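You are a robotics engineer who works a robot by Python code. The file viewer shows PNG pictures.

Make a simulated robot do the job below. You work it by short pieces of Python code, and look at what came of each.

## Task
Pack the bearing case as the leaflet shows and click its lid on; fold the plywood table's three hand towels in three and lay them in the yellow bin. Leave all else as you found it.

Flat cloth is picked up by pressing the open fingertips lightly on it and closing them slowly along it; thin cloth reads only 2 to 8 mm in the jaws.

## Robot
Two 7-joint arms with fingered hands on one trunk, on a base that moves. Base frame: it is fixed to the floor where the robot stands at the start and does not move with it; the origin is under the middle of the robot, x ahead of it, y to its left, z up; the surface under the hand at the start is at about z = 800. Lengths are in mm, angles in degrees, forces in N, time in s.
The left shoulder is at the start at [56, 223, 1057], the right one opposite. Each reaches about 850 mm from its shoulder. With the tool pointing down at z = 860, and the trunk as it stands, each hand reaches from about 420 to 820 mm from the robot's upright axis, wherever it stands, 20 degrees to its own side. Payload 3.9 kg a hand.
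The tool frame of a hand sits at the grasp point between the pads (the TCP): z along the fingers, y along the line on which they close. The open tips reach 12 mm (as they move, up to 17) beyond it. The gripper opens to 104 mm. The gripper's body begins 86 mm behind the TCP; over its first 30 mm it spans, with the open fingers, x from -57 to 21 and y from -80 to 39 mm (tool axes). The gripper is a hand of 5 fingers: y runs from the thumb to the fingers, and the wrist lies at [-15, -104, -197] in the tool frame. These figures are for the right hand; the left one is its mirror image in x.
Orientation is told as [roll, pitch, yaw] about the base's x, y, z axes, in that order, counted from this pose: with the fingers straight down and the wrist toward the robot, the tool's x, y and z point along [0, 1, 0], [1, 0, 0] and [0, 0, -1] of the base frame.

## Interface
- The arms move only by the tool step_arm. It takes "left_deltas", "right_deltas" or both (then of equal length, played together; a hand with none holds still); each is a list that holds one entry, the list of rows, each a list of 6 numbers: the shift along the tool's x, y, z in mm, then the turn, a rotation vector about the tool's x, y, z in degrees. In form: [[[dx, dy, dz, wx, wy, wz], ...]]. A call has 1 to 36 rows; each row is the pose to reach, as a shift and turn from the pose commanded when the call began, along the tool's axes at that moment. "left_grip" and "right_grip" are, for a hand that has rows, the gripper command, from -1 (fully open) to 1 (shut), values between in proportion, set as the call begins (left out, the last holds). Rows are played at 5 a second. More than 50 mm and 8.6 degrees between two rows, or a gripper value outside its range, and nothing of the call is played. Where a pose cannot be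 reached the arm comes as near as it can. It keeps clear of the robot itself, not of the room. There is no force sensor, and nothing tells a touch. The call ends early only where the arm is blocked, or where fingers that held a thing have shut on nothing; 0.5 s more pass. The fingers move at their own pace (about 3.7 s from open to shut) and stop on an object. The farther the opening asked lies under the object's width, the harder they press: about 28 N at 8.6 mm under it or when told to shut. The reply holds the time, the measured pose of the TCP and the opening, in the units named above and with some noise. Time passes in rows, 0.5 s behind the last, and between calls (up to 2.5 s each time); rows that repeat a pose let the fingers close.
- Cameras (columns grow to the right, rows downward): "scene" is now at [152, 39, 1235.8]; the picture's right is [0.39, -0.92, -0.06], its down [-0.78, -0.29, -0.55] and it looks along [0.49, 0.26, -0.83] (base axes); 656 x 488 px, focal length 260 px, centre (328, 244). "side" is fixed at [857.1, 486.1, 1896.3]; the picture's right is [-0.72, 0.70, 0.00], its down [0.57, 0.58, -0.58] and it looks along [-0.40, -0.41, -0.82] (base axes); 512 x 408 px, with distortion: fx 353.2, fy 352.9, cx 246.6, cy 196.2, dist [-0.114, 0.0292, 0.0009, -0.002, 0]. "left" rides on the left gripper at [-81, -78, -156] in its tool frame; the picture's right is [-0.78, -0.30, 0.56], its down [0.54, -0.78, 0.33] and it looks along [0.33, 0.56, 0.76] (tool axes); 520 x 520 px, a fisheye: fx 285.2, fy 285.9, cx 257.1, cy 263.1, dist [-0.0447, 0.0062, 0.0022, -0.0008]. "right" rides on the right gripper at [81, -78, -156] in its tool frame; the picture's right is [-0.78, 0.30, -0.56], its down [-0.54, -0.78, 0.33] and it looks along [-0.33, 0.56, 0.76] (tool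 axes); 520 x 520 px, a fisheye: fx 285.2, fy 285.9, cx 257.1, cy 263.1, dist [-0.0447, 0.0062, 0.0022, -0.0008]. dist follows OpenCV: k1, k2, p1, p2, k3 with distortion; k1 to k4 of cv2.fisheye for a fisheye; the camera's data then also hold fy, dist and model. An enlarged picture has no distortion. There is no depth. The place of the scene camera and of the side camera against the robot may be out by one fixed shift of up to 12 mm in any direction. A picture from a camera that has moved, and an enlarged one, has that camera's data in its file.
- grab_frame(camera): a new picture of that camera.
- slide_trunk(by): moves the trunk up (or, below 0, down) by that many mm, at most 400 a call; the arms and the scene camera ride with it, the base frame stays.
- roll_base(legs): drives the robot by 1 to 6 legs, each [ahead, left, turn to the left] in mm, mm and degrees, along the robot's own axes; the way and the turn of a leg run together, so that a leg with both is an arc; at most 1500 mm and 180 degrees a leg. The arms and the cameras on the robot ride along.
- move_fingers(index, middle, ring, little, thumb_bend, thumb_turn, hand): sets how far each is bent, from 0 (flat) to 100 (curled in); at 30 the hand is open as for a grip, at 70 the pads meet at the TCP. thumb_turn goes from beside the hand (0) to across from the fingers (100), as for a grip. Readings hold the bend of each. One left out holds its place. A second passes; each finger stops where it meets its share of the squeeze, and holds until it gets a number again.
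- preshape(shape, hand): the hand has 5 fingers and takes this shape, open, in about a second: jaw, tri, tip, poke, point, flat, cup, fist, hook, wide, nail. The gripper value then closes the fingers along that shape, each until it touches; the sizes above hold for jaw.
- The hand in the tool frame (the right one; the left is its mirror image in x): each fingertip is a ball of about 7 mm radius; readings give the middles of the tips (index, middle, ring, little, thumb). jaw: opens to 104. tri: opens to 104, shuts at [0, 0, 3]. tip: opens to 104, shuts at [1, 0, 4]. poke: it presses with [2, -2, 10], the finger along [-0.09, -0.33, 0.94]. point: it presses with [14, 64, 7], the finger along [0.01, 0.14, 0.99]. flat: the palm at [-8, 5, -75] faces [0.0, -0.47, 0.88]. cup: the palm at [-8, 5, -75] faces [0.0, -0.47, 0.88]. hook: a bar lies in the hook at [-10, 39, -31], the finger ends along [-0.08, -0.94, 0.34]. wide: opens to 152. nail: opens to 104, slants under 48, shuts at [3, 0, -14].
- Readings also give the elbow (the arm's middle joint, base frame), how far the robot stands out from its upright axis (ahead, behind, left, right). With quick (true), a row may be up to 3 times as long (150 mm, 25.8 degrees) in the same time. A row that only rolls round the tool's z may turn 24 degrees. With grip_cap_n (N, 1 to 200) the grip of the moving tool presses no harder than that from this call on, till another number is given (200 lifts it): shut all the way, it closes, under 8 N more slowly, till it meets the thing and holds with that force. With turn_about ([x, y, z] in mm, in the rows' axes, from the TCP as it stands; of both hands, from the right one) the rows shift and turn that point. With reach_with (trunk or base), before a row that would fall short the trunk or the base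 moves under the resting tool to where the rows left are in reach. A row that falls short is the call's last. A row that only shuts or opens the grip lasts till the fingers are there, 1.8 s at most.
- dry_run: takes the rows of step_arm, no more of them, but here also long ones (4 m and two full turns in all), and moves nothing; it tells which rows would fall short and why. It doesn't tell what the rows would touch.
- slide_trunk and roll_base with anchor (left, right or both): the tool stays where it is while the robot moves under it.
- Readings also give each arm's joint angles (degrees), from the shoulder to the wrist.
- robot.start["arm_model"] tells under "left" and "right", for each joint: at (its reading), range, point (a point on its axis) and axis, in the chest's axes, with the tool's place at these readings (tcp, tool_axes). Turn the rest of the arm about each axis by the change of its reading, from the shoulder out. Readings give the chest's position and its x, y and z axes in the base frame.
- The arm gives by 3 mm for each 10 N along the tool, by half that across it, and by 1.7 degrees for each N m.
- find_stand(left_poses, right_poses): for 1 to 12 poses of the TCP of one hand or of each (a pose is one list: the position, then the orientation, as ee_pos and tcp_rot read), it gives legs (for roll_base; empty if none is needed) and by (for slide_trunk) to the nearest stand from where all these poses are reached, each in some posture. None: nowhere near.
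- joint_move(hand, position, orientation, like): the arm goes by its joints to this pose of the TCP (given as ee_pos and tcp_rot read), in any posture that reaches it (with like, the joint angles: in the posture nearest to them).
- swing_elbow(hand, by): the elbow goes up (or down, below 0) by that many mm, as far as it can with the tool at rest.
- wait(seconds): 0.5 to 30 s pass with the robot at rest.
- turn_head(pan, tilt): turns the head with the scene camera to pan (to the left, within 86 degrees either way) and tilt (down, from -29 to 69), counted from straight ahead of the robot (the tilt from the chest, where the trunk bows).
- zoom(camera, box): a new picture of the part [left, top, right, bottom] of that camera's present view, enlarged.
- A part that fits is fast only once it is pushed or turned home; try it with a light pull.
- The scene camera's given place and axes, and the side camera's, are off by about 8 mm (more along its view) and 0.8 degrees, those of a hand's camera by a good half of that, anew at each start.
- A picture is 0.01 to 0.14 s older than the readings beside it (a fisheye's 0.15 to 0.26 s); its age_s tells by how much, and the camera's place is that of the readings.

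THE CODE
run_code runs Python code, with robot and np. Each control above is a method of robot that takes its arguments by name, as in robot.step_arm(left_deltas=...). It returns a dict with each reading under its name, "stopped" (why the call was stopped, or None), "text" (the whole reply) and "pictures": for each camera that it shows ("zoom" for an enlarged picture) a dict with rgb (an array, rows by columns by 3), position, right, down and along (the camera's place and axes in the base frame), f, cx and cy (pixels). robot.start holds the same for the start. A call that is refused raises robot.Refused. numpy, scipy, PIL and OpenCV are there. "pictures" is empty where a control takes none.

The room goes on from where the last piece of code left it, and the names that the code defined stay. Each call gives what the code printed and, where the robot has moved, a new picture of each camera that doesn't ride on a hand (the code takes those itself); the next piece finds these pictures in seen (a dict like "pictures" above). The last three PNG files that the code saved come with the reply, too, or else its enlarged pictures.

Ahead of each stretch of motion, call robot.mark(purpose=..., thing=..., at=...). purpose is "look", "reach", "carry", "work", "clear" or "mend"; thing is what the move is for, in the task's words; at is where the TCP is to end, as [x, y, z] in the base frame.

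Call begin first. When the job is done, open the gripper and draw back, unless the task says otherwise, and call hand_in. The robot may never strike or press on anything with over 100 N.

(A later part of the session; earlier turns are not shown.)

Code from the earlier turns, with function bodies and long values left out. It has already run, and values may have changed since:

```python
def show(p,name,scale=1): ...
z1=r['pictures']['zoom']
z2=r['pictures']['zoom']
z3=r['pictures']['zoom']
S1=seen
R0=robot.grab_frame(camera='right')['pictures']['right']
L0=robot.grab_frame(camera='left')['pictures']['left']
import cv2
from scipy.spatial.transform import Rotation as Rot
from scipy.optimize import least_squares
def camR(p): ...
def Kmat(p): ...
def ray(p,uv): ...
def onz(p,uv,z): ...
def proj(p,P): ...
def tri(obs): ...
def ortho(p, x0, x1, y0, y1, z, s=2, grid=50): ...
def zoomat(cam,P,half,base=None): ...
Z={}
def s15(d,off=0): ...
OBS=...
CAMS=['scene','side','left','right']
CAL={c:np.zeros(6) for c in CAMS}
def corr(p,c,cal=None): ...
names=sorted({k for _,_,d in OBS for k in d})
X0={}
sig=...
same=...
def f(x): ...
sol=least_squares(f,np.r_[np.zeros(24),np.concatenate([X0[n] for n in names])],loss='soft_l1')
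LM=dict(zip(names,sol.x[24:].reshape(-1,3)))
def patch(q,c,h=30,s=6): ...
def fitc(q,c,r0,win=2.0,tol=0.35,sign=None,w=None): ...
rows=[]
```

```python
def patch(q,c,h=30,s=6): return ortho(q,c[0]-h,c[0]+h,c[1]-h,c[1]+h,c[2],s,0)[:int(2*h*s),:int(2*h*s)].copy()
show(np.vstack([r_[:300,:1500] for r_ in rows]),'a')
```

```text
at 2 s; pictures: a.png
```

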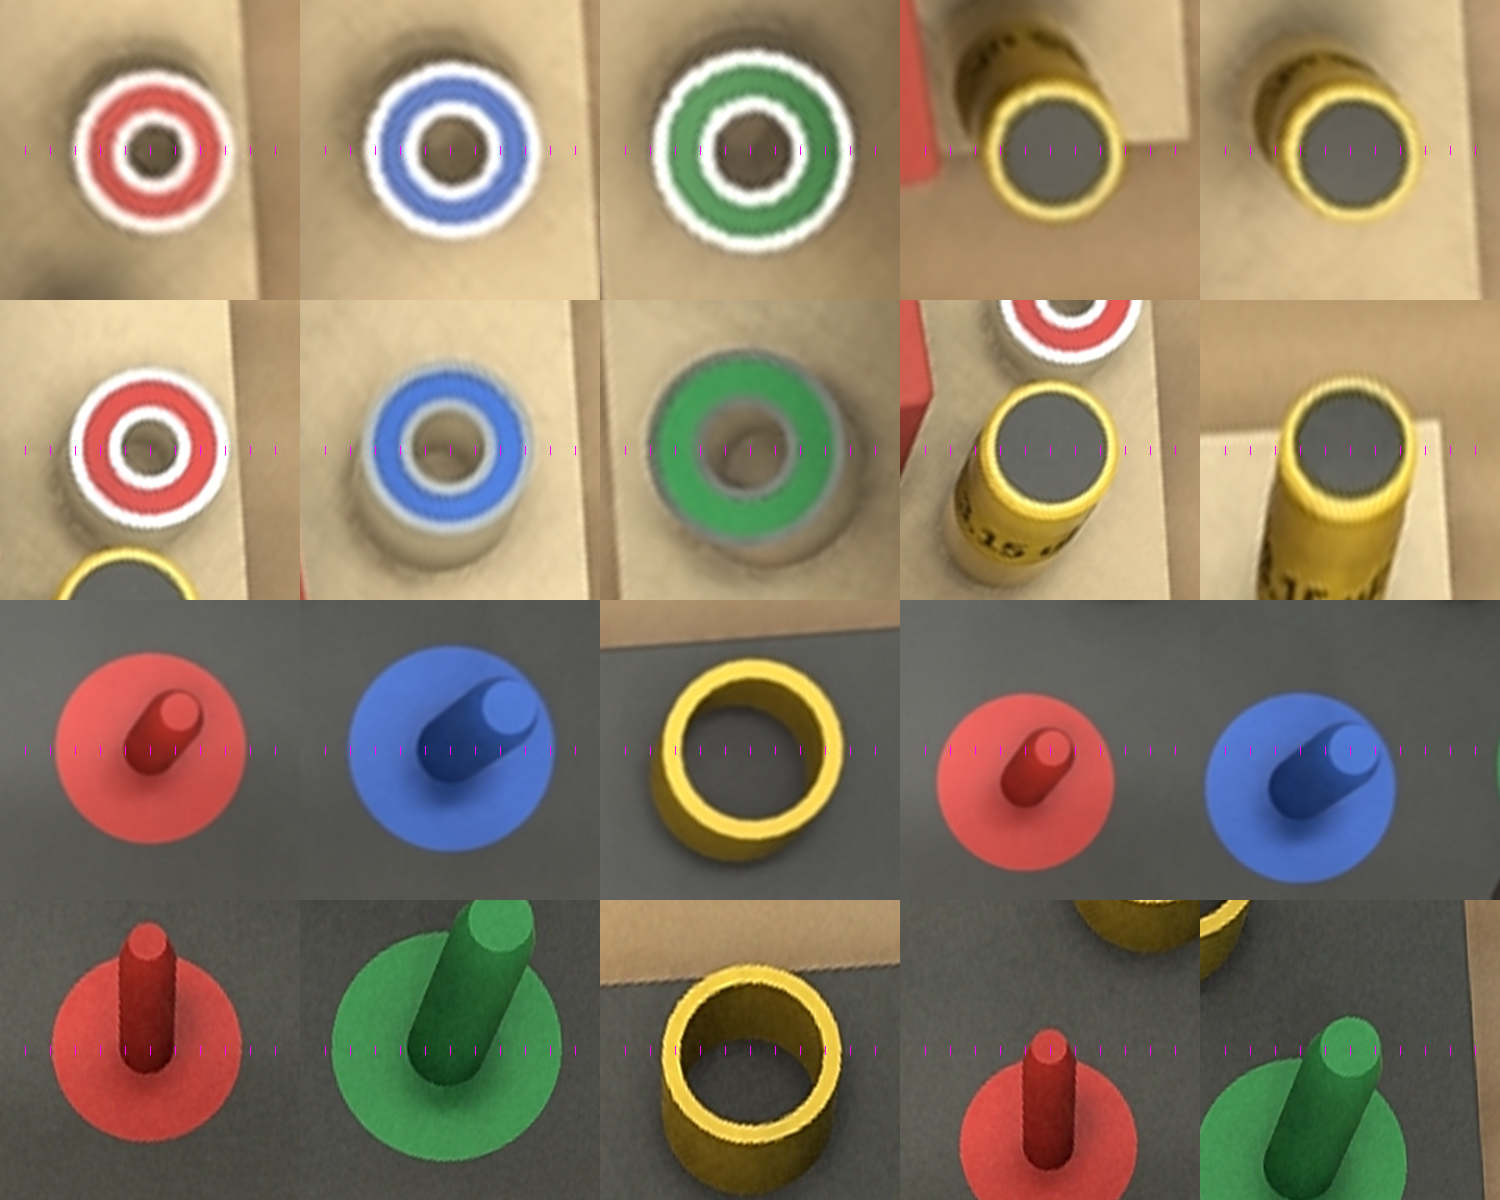

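```python
from scipy.spatial.transform import Slerp
RB=np.array([[0,1,0],[1,0,0],[0,0,-1.]]).T
def RM(rpy): return Rot.from_euler('xyz',rpy,degrees=True).as_matrix()@RB
def RPY(R): return Rot.from_matrix(R@RB.T).as_euler('xyz',degrees=True)
def yawR(y,p=0,r=0): return RM([r,p,y])
ST={}
def upd(r):
    ST.update({k:v for k,v in r.items() if k not in('pictures','text')}); return r
upd(robot.grab_frame(camera='scene'))
if 'left_ee_pos' not in ST: upd(robot.start)
def meas(h): return np.array(ST[h+'_ee_pos'],float),RM(ST[h+'_tcp_rot'])
CMD={h:meas(h) for h in('left','right')}
def resync(*hs):
    for h in hs or('left','right'): CMD[h]=meas(h)
def G(op): return float(np.clip(1-2*op/104,-1,1))
def dense(start,wps,rnd=25):
    P=[np.array(start[0],float)]+[np.array(w[0],float) for w in wps]; Rs=[start[1]]
    for w in wps: Rs.append(Rs[-1] if len(w)<2 or w[1] is None else w[1])
    n=len(P); sl=Slerp(np.arange(n),Rot.from_matrix(np.array(Rs))); P=np.array(P)
    pts=[P[0]];ts=[0.]
    for i in range(1,n):
        if i<n-1 and rnd>0:
            la=np.linalg.norm(P[i]-P[i-1])+1e-6; lb=np.linalg.norm(P[i+1]-P[i])+1e-6
            fa=min(0.5,rnd/la); fb=min(0.5,rnd/lb); A=P[i]+(P[i-1]-P[i])*fa; B=P[i]+(P[i+1]-P[i])*fb
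            p0,t0=pts[-1],ts[-1]
            for s in np.linspace(0,1,21)[1:]: pts.append(p0+(A-p0)*s); ts.append(t0+(i-fa-t0)*s)
            for s in np.linspace(0,1,11)[1:]: pts.append((1-s)**2*A+2*s*(1-s)*P[i]+s*s*B); ts.append((1-s)**2*(i-fa)+2*s*(1-s)*i+s*s*(i+fb))
        else:
            p0,t0=pts[-1],ts[-1]
            for s in np.linspace(0,1,21)[1:]: pts.append(p0+(P[i]-p0)*s); ts.append(t0+(i-t0)*s)
    return np.array(pts),np.clip(ts,0,n-1),sl
def cost(pts,ts,sl,v,w):
    R=sl(ts); da=np.degrees((R[:-1].inv()*R[1:]).magnitude()); dl=np.linalg.norm(np.diff(pts,axis=0),axis=1)
    return np.r_[0,np.cumsum(np.maximum(dl/v,da/w)+1e-9)]
def ease(n):
    if n<=2: return np.arange(1,n+1)/n
    wv=np.ones(n); wv[0]=0.55; wv[-1]=0.4
    if n>5: wv[1]=0.9; wv[-2]=0.75
    return np.cumsum(wv)/wv.sum()
def plan(paths,v=42,w=7.5,rnd=25,nmin=1):
    D={h:dense(CMD[h],p,rnd) for h,p in paths.items()}; C={h:cost(*D[h],v,w) for h in D}
    T=max(c[-1] for c in C.values()); n=max(nmin,1)
    while T*np.diff(np.r_[0,ease(n)]).max()>1.0001: n+=1
    out={}
    for h in D:
        pts,ts,sl=D[h]; s=ease(n)*C[h][-1]
        pp=np.c_[[np.interp(s,C[h],pts[:,k]) for k in range(3)]].T; RR=sl(np.interp(s,C[h],ts)).as_matrix()
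        out[h]=list(zip(pp,RR))
    return out
def torows(h,poses,start=None):
    p0,R0=start or CMD[h]
    return [[round(float(x),3) for x in np.r_[R0.T@(p-p0),np.degrees(Rot.from_matrix(R0.T@R).as_rotvec())]] for p,R in poses]
def status(hs):
    for h in hs:
        p,R=meas(h); print(h,'pos',p,'rot',np.array(ST[h+'_tcp_rot']),'err',p-CMD[h][0],'open',ST[h+'_opening'],'elbow',ST[h+'_elbow'],'t',ST['time'])
def play(poses,grips={},verbose=True,**kw):
    n=len(next(iter(poses.values())))
    for i in range(0,n,36):
        a=dict(kw)
        for h in poses:
            a[h+'_deltas']=[torows(h,poses[h][i:i+36])]
            if grips.get(h) is not None: a[h+'_grip']=grips[h]
        r=upd(robot.step_arm(**a))
        for h in poses: CMD[h]=poses[h][min(i+36,n)-1]
        if r['stopped']:
            print('STOPPED',r['stopped']); print(r['text']); resync(*poses); break
    if verbose: status(poses)
    return r
def go(h,wps,op=None,grip=None,v=42,w=7.5,rnd=25,nmin=1,**kw):
    return play(plan({h:wps},v,w,rnd,nmin),{h:G(op) if op is not None else grip},**kw)
def go2(L,R,gl=None,gr=None,v=42,w=7.5,rnd=25,nmin=1,**kw):
    return play(plan({'left':L,'right':R},v,w,rnd,nmin),{'left':gl,'right':gr},**kw)
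def dry(paths):
    a={}; n=max(len(p) for p in paths.values())
    for h,p in paths.items(): p=list(p)+[p[-1]]*(n-len(p)); a[h+'_deltas']=[torows(h,[(np.array(x,float),R) for x,R in p])]
    t=robot.dry_run(**a)['text']; print(t); return t
def tips(h):
    p,R=meas(h); return p+np.array(ST[h+'_fingertips'])@R.T
def mark(purpose,thing,at): robot.mark(purpose=purpose,thing=thing,at=[round(float(x),1) for x in at])
dry({'right':[((413,205,900),yawR(35)),((411.6,210.7,828),yawR(35)),((411.6,210.7,890),yawR(35)),((453,32,880),yawR(20)),((453,32,840),yawR(20))]})
mark('reach','red bearing',[411.6,210.7,829])
r=upd(robot.preshape(shape='tri',hand='right')); print(ST['right_fingertips'],ST['right_bend'])
r=go('right',[((412,195,915),yawR(35))],op=50)
print(ST['right_fingertips'],ST['right_bend'],ST['right_joint angles'])
```

```text
every row is in reach
right fingertips at the last pose, as now bent (base frame): [[505.0, 56.0, 838.0], [512.0, 41.0, 837.0], [518.0, 25.0, 841.0], [521.0, 10.0, 860.0], [397.0, 11.0, 839.0]]
[[7.7, 57.7, 3.1], [-8.8, 59.0, 3.4], [-24.6, -7.2, -51.1], [-36.8, -9.1, -55.0], [0.6, -59.5, 1.7]] [31.0, 30.0, 93.0, 92.0, 30.0, 97.0]
right pos [411.2 193.9 915.7] rot [-0.1 -0.2 34.9] err [-0.8 -1.1  0.7] open 49.2 elbow [372.0, -181.0, 1132.0] t 5.1
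[[8.3, 32.2, 4.2], [-8.2, 32.1, 4.2], [-25.6, -6.5, -54.9], [-37.4, -7.8, -62.2], [0.3, -33.0, 2.9]] [51.0, 51.0, 95.0, 96.0, 51.0, 100.0] [112.6, -3.9, -91.6, 98.0, -112.6, 72.4, -106.7]
at 5 s; pictures: scene, side
```

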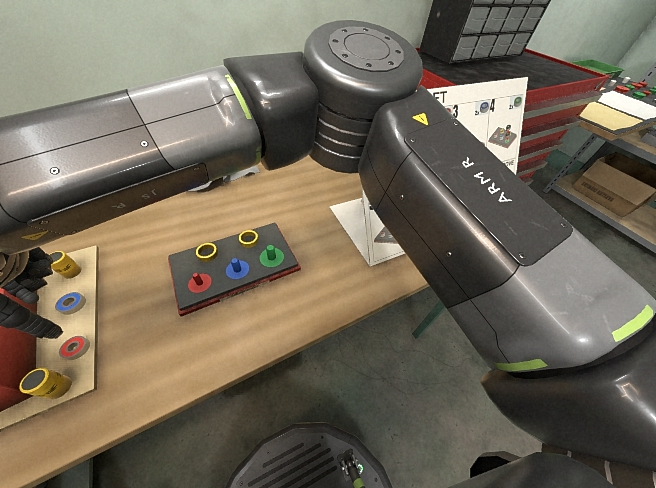

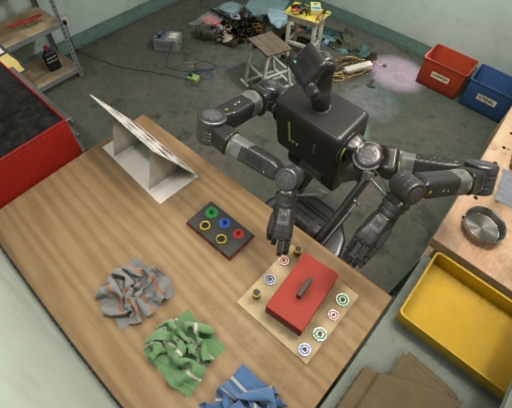

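```python
S2=seen
r=robot.zoom(camera='scene',box=[440,72,550,160]); lf=r['pictures']['zoom']; show(lf,'a',1.5)
R1=robot.grab_frame(camera='right')['pictures']['right']; show(R1,'b',1.6)
for nm,uv in [('TL',(353,99)),('BL',(371,266))]: print(nm,onz(corr(S1['scene'],'scene'),uv,811))
print(tri([(corr(S1['scene'],'scene'),(353,99)),(corr(S1['side'],'side'),(187,175))]))
print(tri([(corr(S2['scene'],'scene'),(528,77)),(corr(S1['side'],'side'),(90,96))]))
r=robot.zoom(camera='side',box=[70,80,220,210]); show(r['pictures']['zoom'],'c',1.5); zl=r['pictures']['zoom']
```

```text
TL [1111.94 -621.11  811.  ]
BL [ 380.13 -272.76  811.  ]
(array([ 486.29, -195.15, 1057.99]), [54.2, 54.2])
(array([ 538.4 , -687.37, 1067.82]), [1.6, 1.6])
at 5 s; pictures: a.png, b.png, c.png
```

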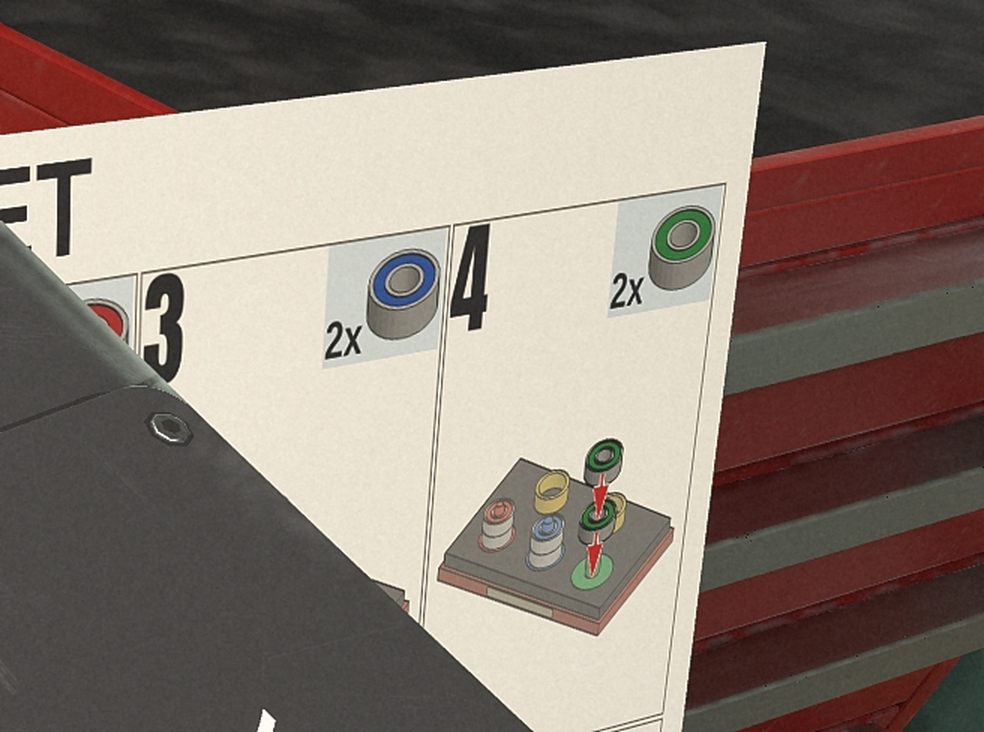

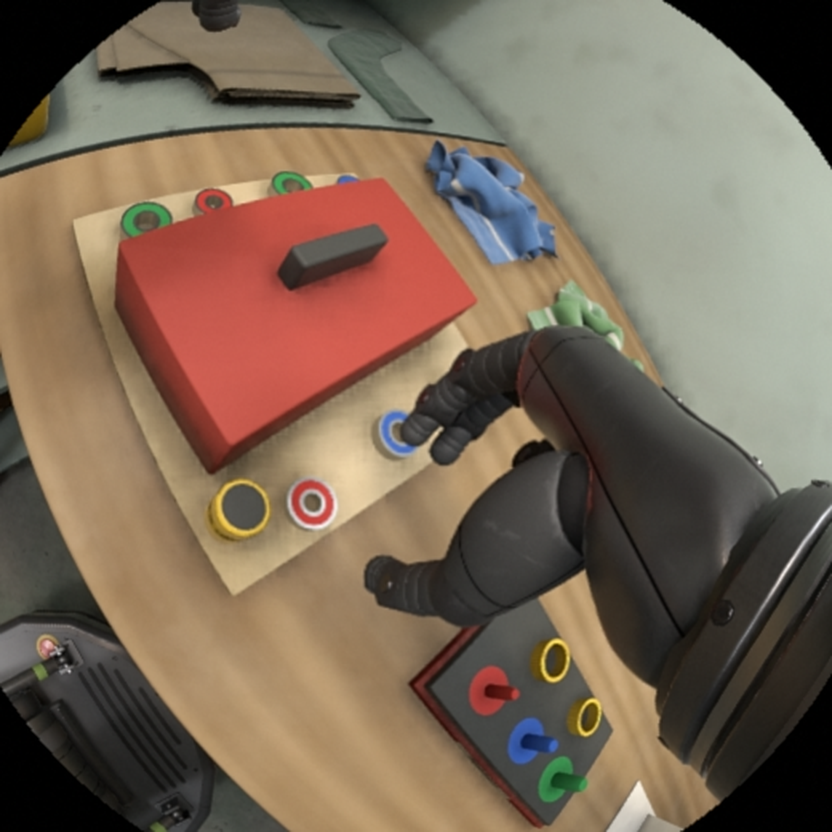

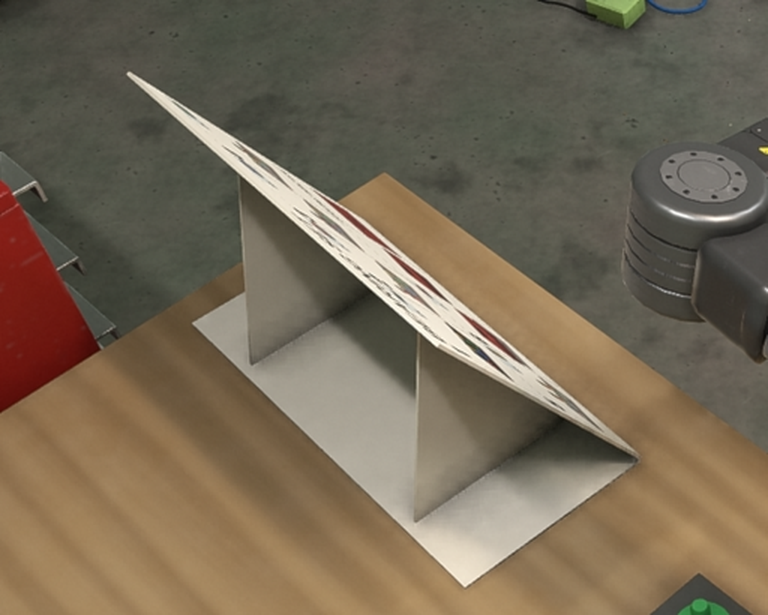

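```python
CIRC={'red1':(13.4,[1,-.5,-.5]),'red2':(13.4,[1,-.5,-.5]),'blue1':(15.0,[-.7,-.3,1]),'blue2':(15.0,[-.7,-.3,1]),'green1':(17.5,[-.6,1,-.4]),'green2':(17.5,[-.6,1,-.4]),
'cap1':(11,[-.5,-.5,.5]),'cap2':(11,[-.5,-.5,.5]),'dr':(19,[1,-.5,-.5]),'db':(20.5,[-.7,-.3,1]),'dg':(23,[-.6,1,-.4]),'ring1':(17.8,[.6,.4,-1]),'ring2':(17.8,[.6,.4,-1])}
VIEWS=[]   # dict(cam,p,vid,obs={name:(uv,sig_px)})
def mmpx(q,X): return np.linalg.norm(proj(q,X+np.cross(X-q['position'],[0.3,0.5,0.1])/np.linalg.norm(np.cross(X-q['position'],[0.3,0.5,0.1])))-proj(q,X))
DV={}
def cq(p,c,vid=None):
    return corr(p,c,CAL[c]+DV.get(vid,0))
def addview(c,p,vid,keys=None,manual={},minq=0.45,vb=True):
    q=cq(p,c,vid); ob={}; H,W=p['rgb'].shape[:2]; msg=[]
    for k in (CIRC if keys is None else keys):
        if k not in LM: continue
        u,v=proj(q,LM[k])
        if not(0<u<W and 0<v<H) or (LM[k]-q['position'])@q['along']<=0: continue
        o=fitc(q,LM[k],CIRC[k][0],2.4,w=CIRC[k][1])
        if o is None: continue
        o=fitc(q,o[0],o[1],1.0,w=CIRC[k][1])
        if o is None or o[2]<minq or abs(o[1]-CIRC[k][0])>0.8: continue
        ob[k]=(proj(q,o[0]),max(0.15*mmpx(q,LM[k]),0.2)/o[2]); msg.append('%s d(%.1f,%.1f) r%.1f q%.2f'%(k,*(o[0]-LM[k])[:2],o[1],o[2]))
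    for k,uv in manual.items():
        if k not in ob: ob[k]=(np.array(uv,float),1.2)
    VIEWS.append(dict(cam=c,p={k:v for k,v in p.items() if k!='rgb'},vid=vid,obs=ob))
    if vb: print(c,vid,'; '.join(msg))
    return ob
def BA(vb=True):
    ns=sorted({k for V in VIEWS for k in V['obs']}); vids=sorted({V['vid'] for V in VIEWS}); nv=len(vids)
    def f(x):
        cal=x[:24].reshape(4,6); dv=x[24:24+6*nv].reshape(-1,6); X=dict(zip(ns,x[24+6*nv:].reshape(-1,3))); res=[]
        for V in VIEWS:
            if not V['obs']: continue
            q=corr(V['p'],V['cam'],cal[CAMS.index(V['cam'])]+dv[vids.index(V['vid'])]); d=V['obs']
            res.append(((proj(q,[X[k] for k in d])-np.array([o[0] for o in d.values()]))/np.array([o[1] for o in d.values()])[:,None]).ravel())
        for i,c in enumerate(CAMS): res.append(cal[i]/sig[c])
        for i,v in enumerate(vids): res.append(dv[i]/([1.5,1.5,1.5,.15,.15,.15] if v[0]=='S' else [.4,.4,.4,.08,.08,.08]))
        for g in same:
            zz=np.array([X[k][2] for k in g if k in X])
            if len(zz)>1: res.append((zz-zz.mean())/0.2)
        for a,b in [('pr','dr'),('pb','db'),('pg','dg')]: res.append((X[a]-X[b])[:2]/0.15)
        for k in ns: res.append((X[k]-LM[k])/30)
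        for fn in EXTRA: res.append(fn(cal,dict(zip(vids,dv)),X))
        return np.concatenate(res)
    x0=np.r_[np.concatenate([CAL[c] for c in CAMS]),np.concatenate([DV.get(v,np.zeros(6)) for v in vids]),np.concatenate([LM[k] for k in ns])]
    s=least_squares(f,x0,loss='soft_l1',max_nfev=30)
    for i,c in enumerate(CAMS): CAL[c]=s.x[i*6:i*6+6]
    for i,v in enumerate(vids): DV[v]=s.x[24+6*i:30+6*i]
    LM.update(dict(zip(ns,s.x[24+6*nv:].reshape(-1,3))))
    cov=np.linalg.inv(s.jac.T@s.jac); sd=np.sqrt(np.diag(cov))
    if vb:
        print('rms',np.sqrt(np.mean(s.fun**2)))
        for i,c in enumerate(CAMS): print(c,CAL[c],'+-',sd[6*i:6*i+6])
        for i,k in enumerate(ns):
            if k in CIRC or k in('pr','pb','pg','bNR'): print(k,LM[k],sd[24+6*nv+3*i:24+6*nv+3*i+3])
EXTRA=[]
for (c,p,d),vid in zip(OBS,['S0','S0','side','L0','L0','R0','R0']): addview(c,p,vid,keys=[k for k in d if k in CIRC],manual=d)
def shots(c,vid,targets,half=70,keys=None):
    base=robot.grab_frame(camera=c)['pictures'][c]; out=[]
    for t in targets:
        z=zoomat(c,t,half,base); addview(c,z,vid,keys); out.append(z)
    return out
zz=shots('right','R1',[(390,215,840),(480,-30,830),(420,440,826)],60)
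zs=shots('scene','S1',[(480,-30,830),(440,220,840)],85)
BA()
show(np.hstack([z['rgb'] for z in zz]),'a')
```

```text
scene S0 cap1 d(0.6,1.2) r11.3 q1.00; cap2 d(-0.0,0.5) r11.1 q0.98; red1 d(-0.0,0.5) r13.5 q0.87; blue1 d(-0.2,0.4) r15.0 q0.81
scene S0 ring1 d(-0.8,-0.2) r17.8 q0.99; ring2 d(-0.3,0.1) r17.8 q1.00; dr d(0.7,0.7) r18.9 q0.91; db d(0.6,0.7) r20.5 q0.88; dg d(0.8,0.8) r22.9 q0.88
side side cap1 d(-0.1,-0.9) r10.9 q0.78; cap2 d(-0.8,-0.6) r11.0 q0.92; red1 d(-0.3,-0.5) r13.3 q0.66; blue1 d(-0.1,-0.5) r15.0 q0.70; green1 d(0.1,-0.4) r17.1 q0.70; red2 d(0.5,-0.4) r13.3 q0.80; green2 d(0.4,-0.4) r17.3 q0.73; blue2 d(-0.2,-0.2) r14.8 q0.70; ring1 d(-0.6,-1.0) r18.4 q0.69
left L0 cap1 d(0.6,-0.2) r11.3 q1.00; cap2 d(1.2,0.1) r11.2 q0.90; red1 d(0.5,0.2) r13.5 q0.96; blue1 d(0.7,0.3) r15.2 q0.70; green1 d(0.4,0.8) r17.5 q0.72; red2 d(0.2,0.8) r13.3 q0.69; blue2 d(0.0,1.0) r15.8 q0.67
left L0 ring1 d(0.1,0.7) r17.9 q0.64; ring2 d(0.5,1.4) r17.9 q0.71; dr d(1.4,-0.2) r19.0 q0.78; db d(1.4,-0.1) r20.4 q0.73; dg d(1.6,0.2) r22.9 q0.74
right R0 ring1 d(0.2,-0.4) r18.0 q1.00; ring2 d(0.6,-0.2) r18.0 q0.93; dr d(0.4,-0.0) r19.0 q1.00; db d(0.3,-0.2) r20.5 q1.00
right R0 cap1 d(0.3,0.3) r11.2 q1.00; cap2 d(0.1,0.5) r11.0 q0.93; red1 d(0.3,0.1) r13.4 q0.97; blue1 d(0.1,0.0) r15.0 q0.81
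right R1 red1 d(0.2,0.1) r13.6 q1.00; cap1 d(0.2,0.1) r11.4 q1.00
right R1 dr d(1.0,-1.1) r19.1 q0.88; db d(1.1,-1.6) r20.6 q0.82; dg d(1.2,-2.0) r23.1 q0.81; ring1 d(0.1,-0.6) r18.1 q0.82; ring2 d(0.8,-0.7) r18.2 q0.73
right R1 red2 d(-0.1,0.2) r13.6 q0.72; green1 d(0.2,0.9) r17.6 q0.70; green2 d(1.3,1.8) r17.5 q0.46
scene S1 dr d(-0.5,4.5) r18.9 q0.90; db d(-0.8,4.6) r20.4 q0.88; dg d(-0.9,5.0) r22.8 q0.87; ring1 d(-2.2,3.0) r17.8 q1.00; ring2 d(-2.1,3.7) r17.7 q0.97
scene S1 red1 d(-0.5,4.1) r13.5 q1.00; blue1 d(-0.8,3.5) r14.9 q1.00; cap1 d(0.3,4.9) r11.3 q1.00
rms 0.5916076706094827
scene [ 4.29  8.91 11.05  0.22 -0.12 -0.28] +- [1.82 2.19 2.51 0.15 0.2  0.21]
side [ 4.4  -5.4   0.13 -0.04 -0.13 -0.29] +- [4.76 4.71 5.35 0.23 0.22 0.22]
left [-3.54 -1.15  8.46  0.02 -0.15  0.51] +- [1.99 1.49 2.21 0.17 0.14 0.19]
right [ 1.11  1.98  0.32 -0.06 -0.32 -0.12] +- [1.62 1.6  2.18 0.16 0.15 0.18]
bNR [344.64 185.89 813.01] [1.43 1.47 2.99]
blue1 [494.29 225.74 825.22] [1.84 1.75 2.91]
blue2 [577.73 448.16 825.17] [2.49 2.47 2.92]
cap1 [362.76 225.29 859.08] [1.45 1.45 2.83]
cap2 [565.34 234.68 859.05] [2.1  1.92 2.83]
db [458.44 -31.73 826.33] [1.7  1.7  2.91]
dg [462.93 -96.97 826.39] [1.8  1.85 2.92]
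dr [453.84  33.54 826.28] [1.63 1.6  2.91]
green1 [380.36 432.96 825.87] [1.89 2.11 2.89]
green2 [512.38 450.62 825.94] [2.29 2.35 2.89]
pb [458.43 -31.73 853.38] [1.7  1.71 2.91]
pg [462.91 -97.   855.4 ] [1.81 1.85 2.9 ]
pr [453.82  33.53 851.01] [1.64 1.61 2.93]
red1 [412.38 211.68 824.15] [1.56 1.54 2.9 ]
red2 [437.55 442.81 824.12] [2.06 2.21 2.89]
ring1 [512.9   11.87 837.99] [1.84 1.77 2.9 ]
ring2 [518.5  -67.24 838.01] [1.93 1.92 2.91]
at 5 s; pictures: a.png
```

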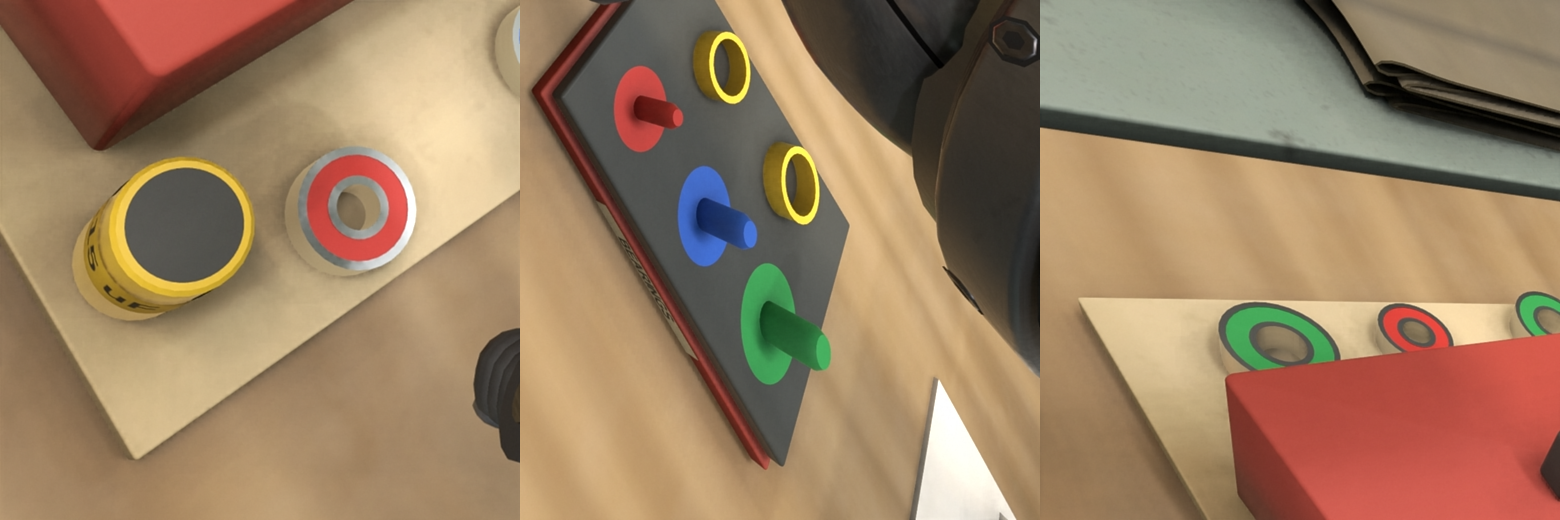

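```python
def overlay(z,q,pts,r=7,col=(255,0,255),im=None):
    im=z['rgb'].copy() if im is None else im
    for X in pts:
        X=np.array(X,float); d=X-q['position']; d/=np.linalg.norm(d); a=np.cross(d,[0.3,0.5,0.1]); a/=np.linalg.norm(a); b=np.cross(d,a)
        t=np.linspace(0,2*np.pi,40); uv=proj(q,X+r*(np.outer(np.cos(t),a)+np.outer(np.sin(t),b)))
        cv2.polylines(im,[(uv*16).astype(np.int32)],True,col,1,cv2.LINE_AA,4)
        cv2.circle(im,tuple(int(v) for v in proj(q,X)*16),16,col,-1,cv2.LINE_AA,4)
    return im
def bright(im,g=0.6): return (255*(im/255.)**g).astype(np.uint8)
T=tips('right'); print(T)
a=zoomat('right',meas('right')[0],85); 
b=zoomat('scene',T[[0,1,4]].mean(0),60); c=zoomat('side',T[[0,1,4]].mean(0),45); d=zoomat('left',T[[0,1,4]].mean(0),55)
show(np.hstack([bright(overlay(a,cq(a,'right','R1'),T[[0,1,4]])),bright(overlay(d,cq(d,'left','L0'),T[[0,1,4]]))]),'a',1.5)
show(np.hstack([bright(overlay(b,cq(b,'scene','S1'),T[[0,1,4]]))[:408],bright(overlay(c,cq(c,'side','side'),T[[0,1,4]]))[:408]]),'b',1.4)
```

```text
[[432.88 219.13 911.6 ]
 [442.23 205.54 911.63]
 [420.3  169.15 970.62]
 [425.96 158.73 977.94]
 [383.97 175.27 912.68]]
at 5 s; pictures: a.png, b.png
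```

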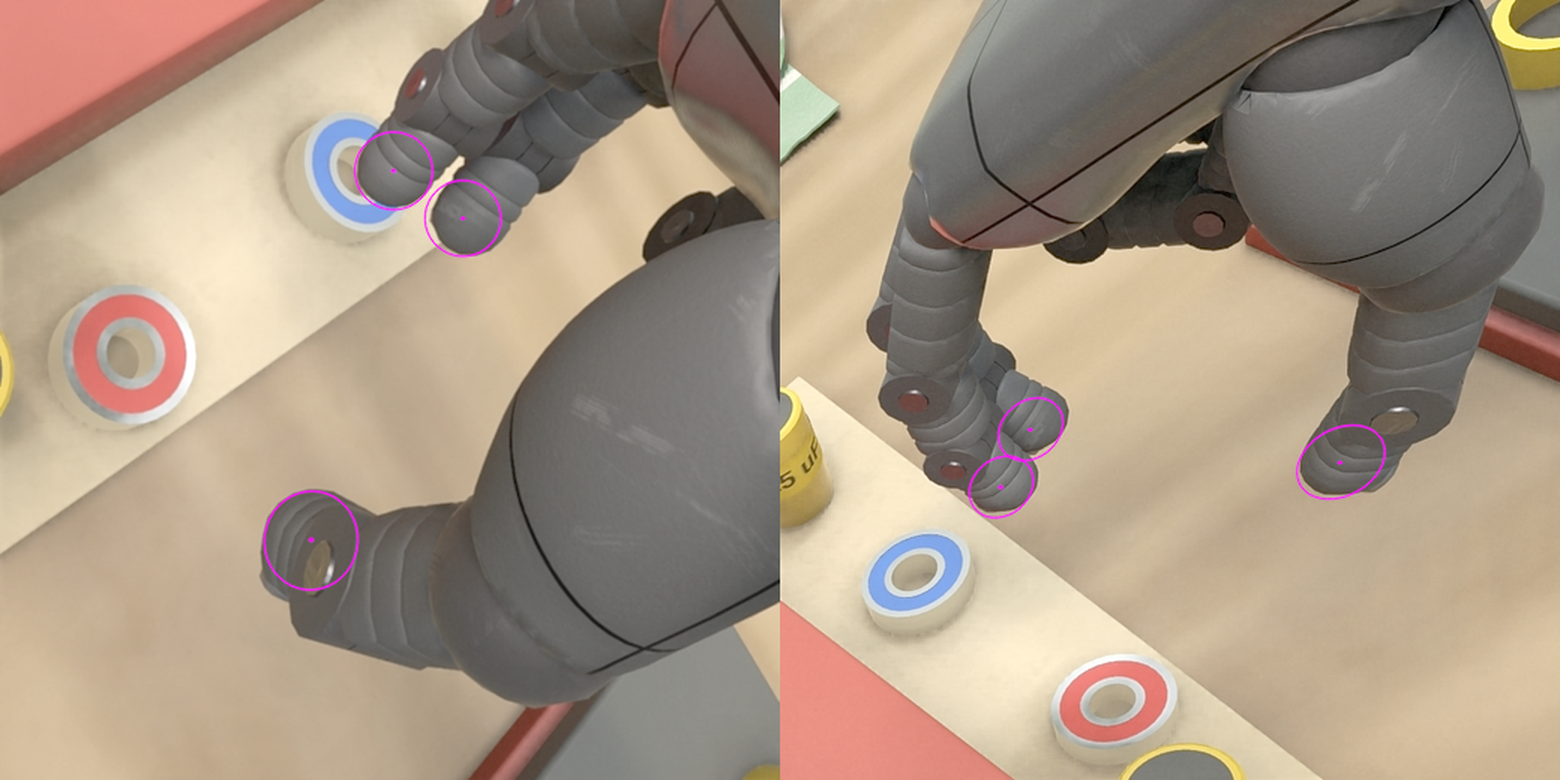

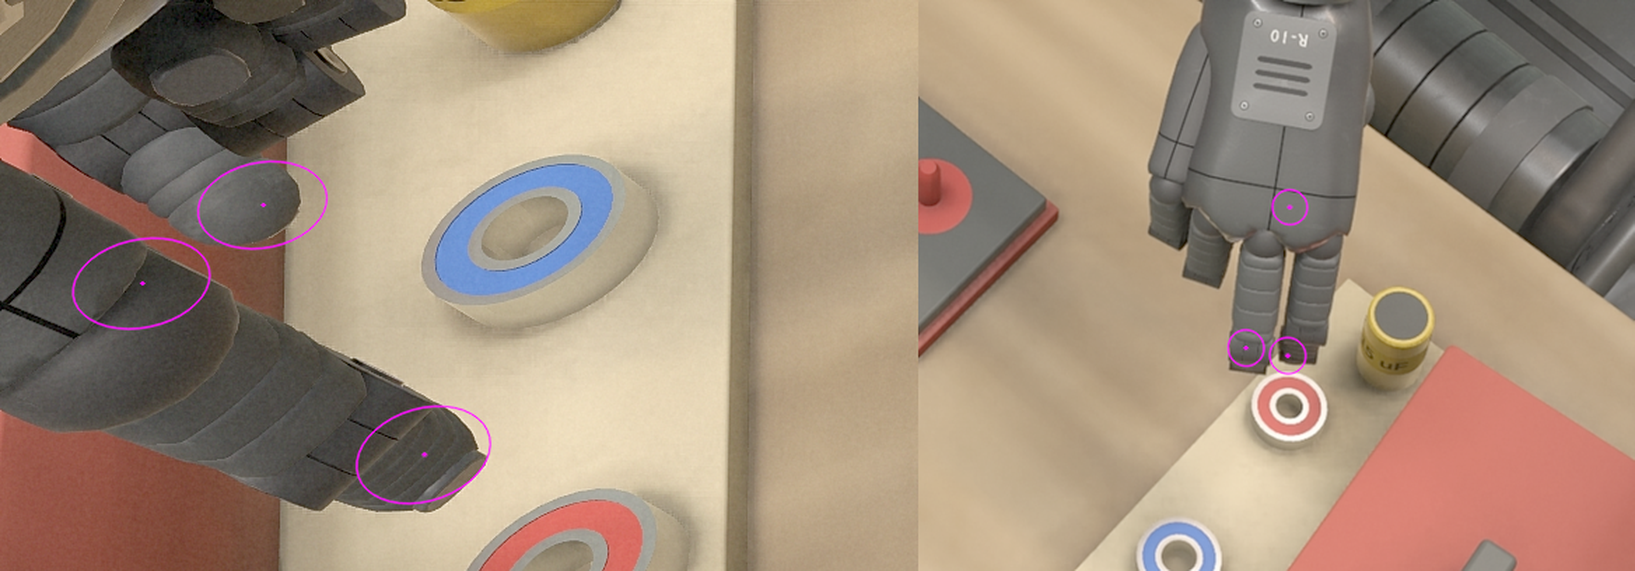

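```python
WS=np.zeros(3)
KNOWN=[]
def cq(p,c,vid=None):
    q=corr(p,c,CAL[c]+DV.get(vid,0))
    if c=='scene': q['position']=q['position']+WS
    return q
sig['scene']=[5,5,7,.55,.55,.55]; sig['left']=sig['right']=[2.5,2.5,4,.35,.35,.35]
def BA(vb=True):
    global WS
    ns=sorted({k for V in VIEWS for k in V['obs']}); vids=sorted({V['vid'] for V in VIEWS}|{k[2] for k in KNOWN}); nv=len(vids); o0=27+6*nv
    def f(x):
        cal=x[:24].reshape(4,6); ws=x[24:27]; dv=x[27:o0].reshape(-1,6); X=dict(zip(ns,x[o0:].reshape(-1,3))); res=[]
        def Q(p,c,vid):
            q=corr(p,c,cal[CAMS.index(c)]+dv[vids.index(vid)])
            if c=='scene': q['position']=q['position']+ws
            return q
        for V in VIEWS:
            if not V['obs']: continue
            q=Q(V['p'],V['cam'],V['vid']); d=V['obs']
            res.append(((proj(q,[X[k] for k in d])-np.array([o[0] for o in d.values()]))/np.array([o[1] for o in d.values()])[:,None]).ravel())
        for p,c,vid,P,uv,s in KNOWN:
            q=Q(p,c,vid); res.append((np.cross(P-q['position'],ray(q,uv))/s).ravel())
        for i,c in enumerate(CAMS): res.append(cal[i]/sig[c])
        res.append(ws/6)
        for i,v in enumerate(vids): res.append(dv[i]/([.7,.7,.7,.1,.1,.1] if v[0]=='S' else [.4,.4,.4,.08,.08,.08]))
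        for g in same:
            zz=np.array([X[k][2] for k in g if k in X])
            if len(zz)>1: res.append((zz-zz.mean())/0.2)
        for a,b in [('pr','dr'),('pb','db'),('pg','dg')]: res.append((X[a]-X[b])[:2]/0.15)
        for k in ns: res.append((X[k]-LM[k])/30)
        return np.concatenate(res)
    x0=np.r_[np.concatenate([CAL[c] for c in CAMS]),WS,np.concatenate([DV.get(v,np.zeros(6)) for v in vids]),np.concatenate([LM[k] for k in ns])]
    s=least_squares(f,x0,loss='soft_l1',max_nfev=25)
    for i,c in enumerate(CAMS): CAL[c]=s.x[i*6:i*6+6]
    WS=s.x[24:27]
    for i,v in enumerate(vids): DV[v]=s.x[27+6*i:33+6*i]
    LM.update(dict(zip(ns,s.x[o0:].reshape(-1,3))))
    cov=np.linalg.inv(s.jac.T@s.jac); sd=np.sqrt(np.diag(cov))
    if vb:
        print('rms',np.sqrt(np.mean(s.fun**2)),'WS',WS)
        for i,c in enumerate(CAMS): print(c,CAL[c],'+-',sd[6*i:6*i+6])
        for i,k in enumerate(ns):
            if k in CIRC or k in('pr','pb','pg','bNR'): print(k,LM[k],sd[o0+3*i:o0+3*i+3])
def un(uv,s,off=0): return (np.array(uv,float)-[off,0]+0.5)/s-0.5
nr=lambda p:{k:v for k,v in p.items() if k!='rgb'}
KNOWN+=[(nr(a),'right','R1',T[[0,1,4]],un([(394,169),(467,218),(310,538)],1.5),0.8),
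(nr(d),'left','L0',T[[0,1,4]],un([(1004,483),(1036,422),(1342,460)],1.5,780),0.9),
(nr(b),'scene','S1',T[[1,4]],un([(243,203),(418,457)],1.4),1.5)]
import time; t0=time.time(); BA(); print(time.time()-t0)
```

```text
rms 0.578219178953052 WS [-3.11 -4.29 -6.94]
scene [ 1.35  2.71  7.93  0.21 -0.16 -0.31] +- [1.59 4.49 4.79 0.12 0.16 0.16]
side [ 3.46 -4.65 -3.17 -0.05 -0.14 -0.31] +- [4.23 4.5  4.15 0.23 0.21 0.2 ]
left [-3.47 -0.95  9.36 -0.02 -0.16  0.5 ] +- [1.06 0.84 1.35 0.15 0.13 0.17]
right [ 0.97  2.11  1.55 -0.02 -0.35 -0.12] +- [0.68 0.65 1.19 0.15 0.13 0.14]
bNR [345.35 185.89 810.69] [0.84 0.65 1.44]
blue1 [495.55 226.01 822.94] [0.99 0.54 1.26]
blue2 [579.22 449.38 822.9 ] [1.54 1.22 1.28]
cap1 [363.53 225.46 856.93] [0.74 0.42 1.17]
cap2 [566.9 235.  856.9] [1.18 0.7  1.17]
db [459.68 -32.5  824.04] [1.05 0.98 1.27]
dg [464.22 -97.97 824.09] [1.19 1.2  1.29]
dr [455.04  33.02 823.99] [0.93 0.77 1.26]
green1 [381.07 434.02 823.67] [1.15 1.03 1.27]
green2 [513.61 451.82 823.74] [1.39 1.15 1.28]
pb [459.67 -32.49 851.18] [1.05 0.99 1.33]
pg [464.19 -97.99 853.21] [1.2  1.21 1.32]
pr [455.02  33.   848.81] [0.94 0.78 1.38]
red1 [413.34 211.82 821.88] [0.8  0.41 1.24]
red2 [438.49 443.95 821.88] [1.23 1.07 1.25]
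ring1 [514.34  11.29 835.72] [1.09 0.89 1.25]
ring2 [519.99 -68.09 835.73] [1.24 1.15 1.27]
0.8404901027679443
at 5 s; pictures: none, as the robot has not moved
```

```python
mark('reach','red bearing',[413.3,211.8,822.5])
r=go('right',[((413.3,211.8,865),yawR(35)),((413.3,211.8,823),yawR(35))],v=30)
print(tips('right'))
zz=shots('right','R2',[meas('right')[0]],85,keys=['red1','cap1','blue1'])
T=tips('right'); a=zz[0]
d=zoomat('left',meas('right')[0],40); b=zoomat('scene',meas('right')[0],50)
show(np.hstack([bright(overlay(a,cq(a,'right','R2'),T[[0,1,4]])),bright(overlay(d,cq(d,'left','L0'),T[[0,1,4]]))]),'a',1.5); show(bright(b['rgb']),'b')
```

```text
right pos [412.7 210.5 823.9] rot [ 0.   0.  34.9] err [-0.6 -1.3  0.9] open 49.2 elbow [377.0, -164.0, 1033.0] t 6.4
[[434.36 235.73 819.7 ]
 [443.72 222.14 819.7 ]
 [422.02 185.79 878.8 ]
 [427.7  175.36 886.1 ]
 [385.46 191.87 821.  ]]
right R2 red1 d(-1.4,1.2) r13.4 q1.00; cap1 d(-1.0,0.9) r11.1 q1.00
at 6 s; pictures: scene, side, a.png, b.png
```

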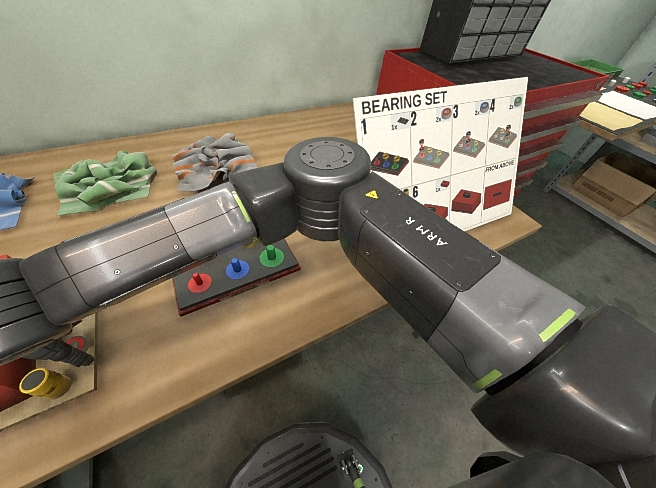

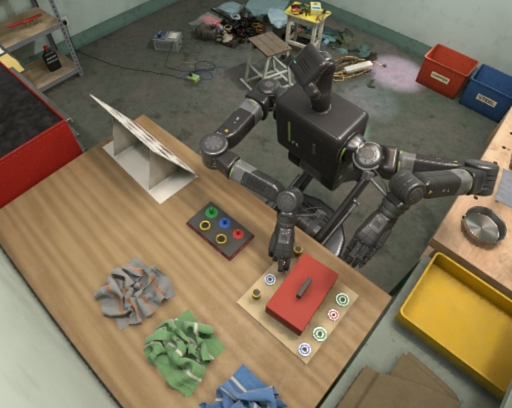

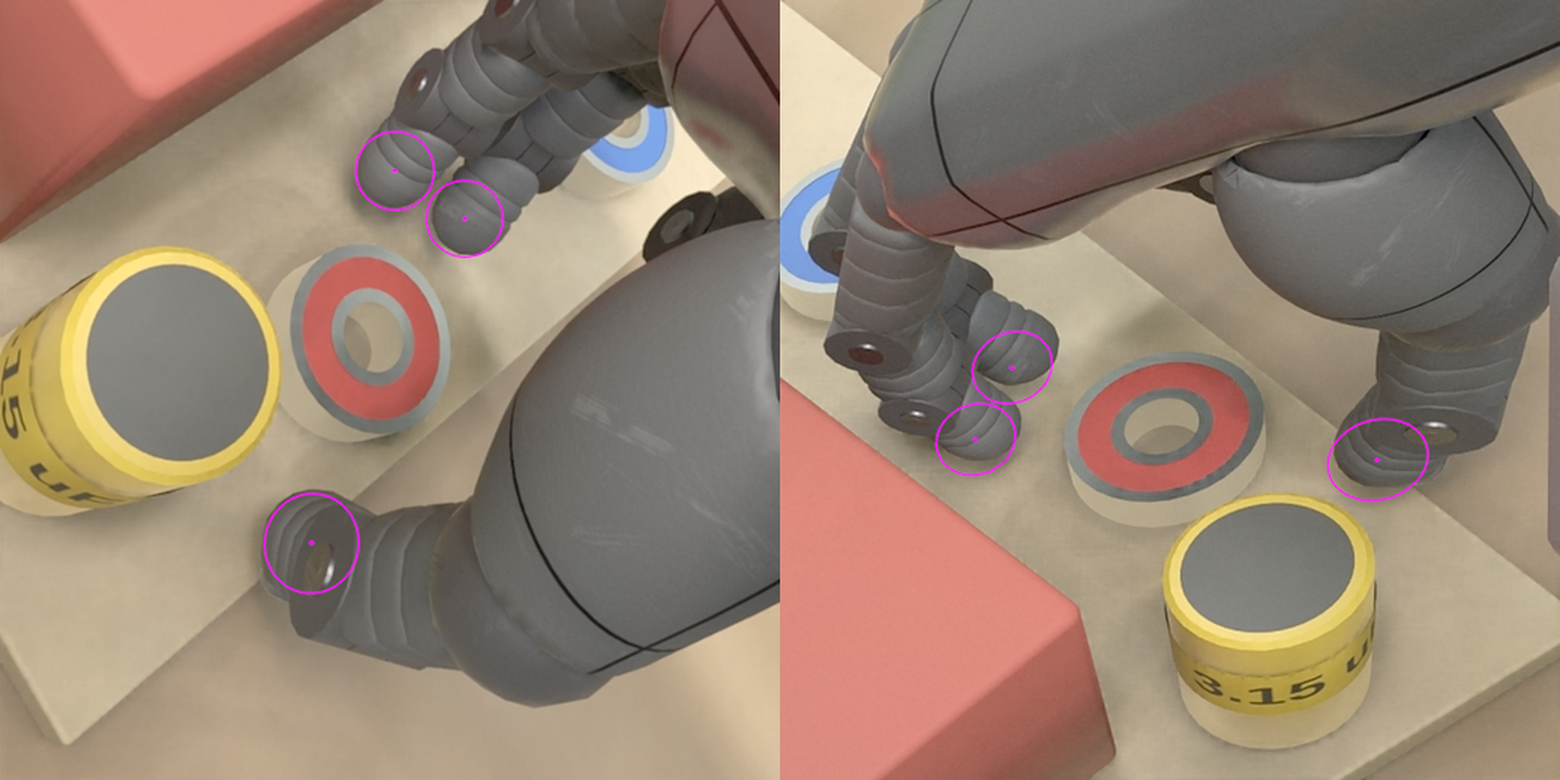

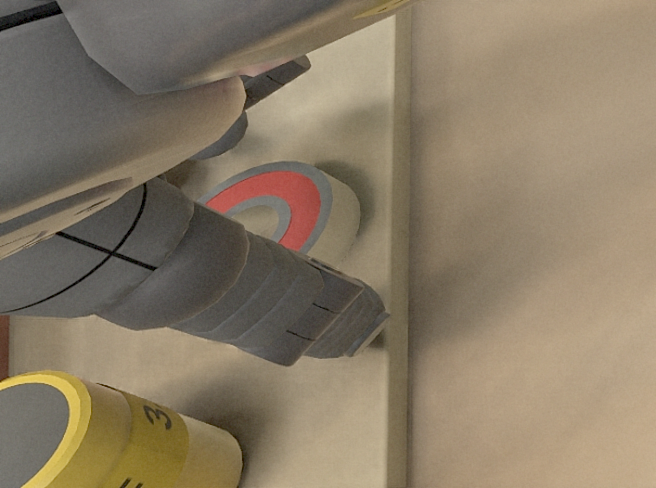

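```python
addview('left',d,'L1',['red1','cap1'])
KNOWN+=[(nr(a),'right','R2',T[[0,1,4]],un([(394,169),(467,218),(310,538)],1.5),0.8),
(nr(d),'left','L1',T[[0,1,4]],un([(980,425),(1017,352),(1385,447)],1.5,780),0.9)]
zz=shots('right','R2',[(470,0,830)],60,keys=['dr','db','dg','ring1','ring2'])
shots('left','L1',[(480,440,822)],70,keys=['red2','green1','green2','blue2'])
BA()
print(DV)
print(ST['left_ee_pos'],ST['left_tcp_rot'],ST['chest position'],ST['robot x, y, heading'])
print(meas('right')[1].T@(LM['red1']-meas('right')[0]))
```

```text
left L1 red1 d(0.0,-0.2) r13.6 q1.00; cap1 d(-0.0,-0.2) r11.4 q1.00
right R2 dr d(-1.7,3.9) r18.7 q0.86; db d(-2.1,5.3) r20.1 q0.74; dg d(-1.5,5.0) r22.3 q0.58
left L1 red2 d(0.1,0.1) r13.6 q1.00; green1 d(-0.0,0.1) r17.6 q1.00; green2 d(0.3,0.1) r17.7 q0.48; blue2 d(0.2,-0.2) r15.1 q0.98
rms 0.5928983309628431 WS [-5.29 -5.97 -5.5 ]
scene [ 1.3   2.35  8.54  0.2  -0.2  -0.33] +- [1.59 4.21 4.48 0.12 0.16 0.16]
side [  2.09  -5.74 -12.31  -0.11  -0.13  -0.36] +- [4.15 4.59 3.65 0.23 0.21 0.2 ]
left [-4.51 -0.07  8.48 -0.11 -0.18  0.51] +- [0.98 0.77 1.24 0.14 0.12 0.16]
right [ 1.15  2.03  0.81 -0.01 -0.35 -0.13] +- [0.56 0.6  1.12 0.15 0.12 0.14]
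bNR [345.2  186.17 808.24] [0.79 0.61 1.32]
blue1 [496.68 226.75 820.64] [0.9  0.45 1.13]
blue2 [580.95 452.2  820.6 ] [1.45 1.   1.14]
cap1 [363.5  226.06 855.  ] [0.68 0.34 1.06]
cap2 [568.62 235.87 854.92] [1.08 0.62 1.06]
db [460.67 -34.02 821.66] [0.98 0.88 1.14]
dg [ 465.23 -100.02  821.8 ] [1.13 1.08 1.17]
dr [455.95  32.06 821.67] [0.86 0.7  1.12]
green1 [380.96 436.69 821.6 ] [1.1  0.81 1.15]
green2 [514.75 454.73 821.68] [1.33 0.92 1.15]
pb [460.66 -34.01 849.08] [0.99 0.89 1.24]
pg [ 465.21 -100.04  851.14] [1.14 1.09 1.22]
pr [455.93  32.05 846.71] [0.87 0.71 1.29]
red1 [413.73 212.37 819.64] [0.73 0.32 1.11]
red2 [438.95 446.76 819.72] [1.18 0.83 1.13]
ring1 [515.78  10.19 833.46] [1.   0.82 1.12]
ring2 [521.53 -69.88 833.45] [1.15 1.05 1.14]
{'L0': array([-0.1 , -0.01, -0.13,  0.  , -0.  ,  0.01]), 'R0': array([ 0.24,  0.07,  0.04,  0.02,  0.03, -0.03]), 'R1': array([-0.35, -0.06,  0.35,  0.03, -0.11, -0.  ]), 'S0': array([-0.06, -0.01, -0.06, -0.  , -0.01,  0.  ]), 'S1': array([ 0.09,  0.05,  0.12,  0.01,  0.  , -0.01]), 'side': array([ 0.  , -0.01, -0.01, -0.  , -0.  , -0.01]), 'L1': array([ 0.04,  0.01,  0.18, -0.01, -0.01,  0.  ]), 'R2': array([ 0.09,  0.03, -0.43, -0.06,  0.02,  0.02])}
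[304.8, 379.6, 1007.7] [-0.1, 0.0, 0.1] [16.5, 2.7, 1062.7] [-1.8, 0.1, -0.2]
[0.94 1.92 4.26]
at 6 s; pictures: 050_zoom.png, 052_zoom.png
```

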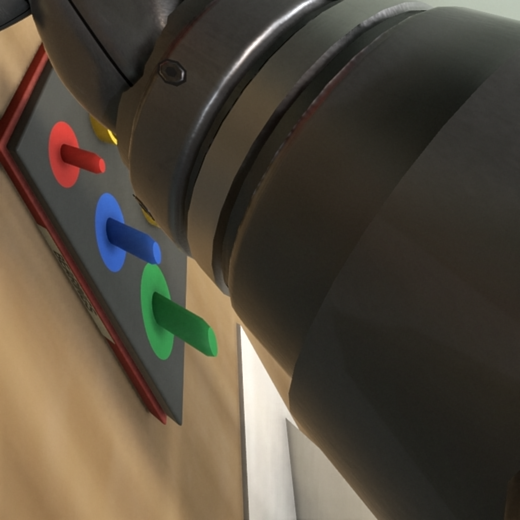

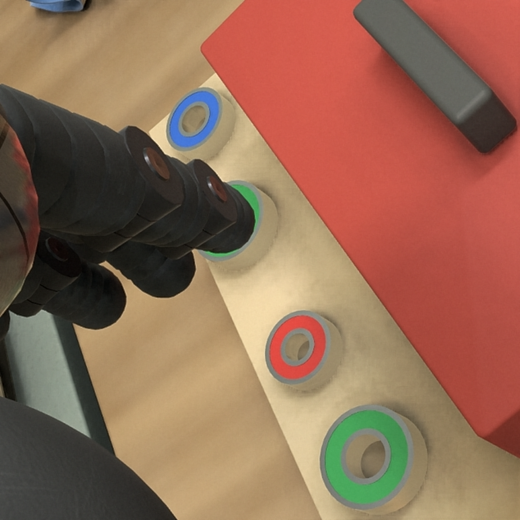

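```python
for nm,p,c,vid in [('R2',a,'right','R2'),('L1',d,'left','L1'),('R0',Z['R_b'],'right','R0'),('S0',z1,'scene','S0'),('L0',Z['L_a'],'left','L0')]:
    q=cq(p,c,vid)
    o=[fitc(q,LM['red1'],r_,0.9,w=w_) for r_,w_ in[(16.1,None),(13.6,[1,-.5,-.5]),(8.6,[-1,.5,.5]),(6,None)]]+[fitc(q,LM['cap1'],11.3,1.5,w=CIRC['cap1'][1])]
    print(nm,[None if x is None else (round(x[1],2),round(x[2],2)) for x in o], q['position'][2]-LM['red1'][2])
show(np.hstack([patch(cq(a,'right','R2'),LM['red1'],25,12),patch(cq(d,'left','L1'),LM['red1'],25,12)]),'a')
```

```text
R2 [(np.float64(15.98), np.float64(0.78)), (np.float64(13.7), np.float64(1.0)), (np.float64(8.23), np.float64(1.0)), (np.float64(5.95), np.float64(1.0)), (np.float64(11.43), np.float64(1.0))] 158.45877889072563
L1 [(np.float64(16.0), np.float64(0.62)), (np.float64(13.75), np.float64(1.0)), (np.float64(8.2), np.float64(1.0)), (np.float64(5.98), np.float64(0.97)), (np.float64(11.5), np.float64(1.0))] 338.68178307755943
R0 [(np.float64(16.13), np.float64(0.98)), (np.float64(13.53), np.float64(0.98)), (np.float64(8.32), np.float64(1.0)), (np.float64(5.78), np.float64(1.0)), (np.float64(11.35), np.float64(1.0))] 376.4841953800237
S0 [(np.float64(16.0), np.float64(0.68)), (np.float64(13.63), np.float64(0.97)), (np.float64(8.27), np.float64(0.99)), (np.float64(5.93), np.float64(1.0)), (np.float64(11.4), np.float64(1.0))] 402.23761019185054
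L0 [(np.float64(16.1), np.float64(0.98)), (np.float64(13.65), np.float64(0.93)), (np.float64(8.32), np.float64(0.99)), (np.float64(5.82), np.float64(1.0)), (np.float64(11.42), np.float64(1.0))] 338.8945909154629
at 6 s; pictures: a.png
```

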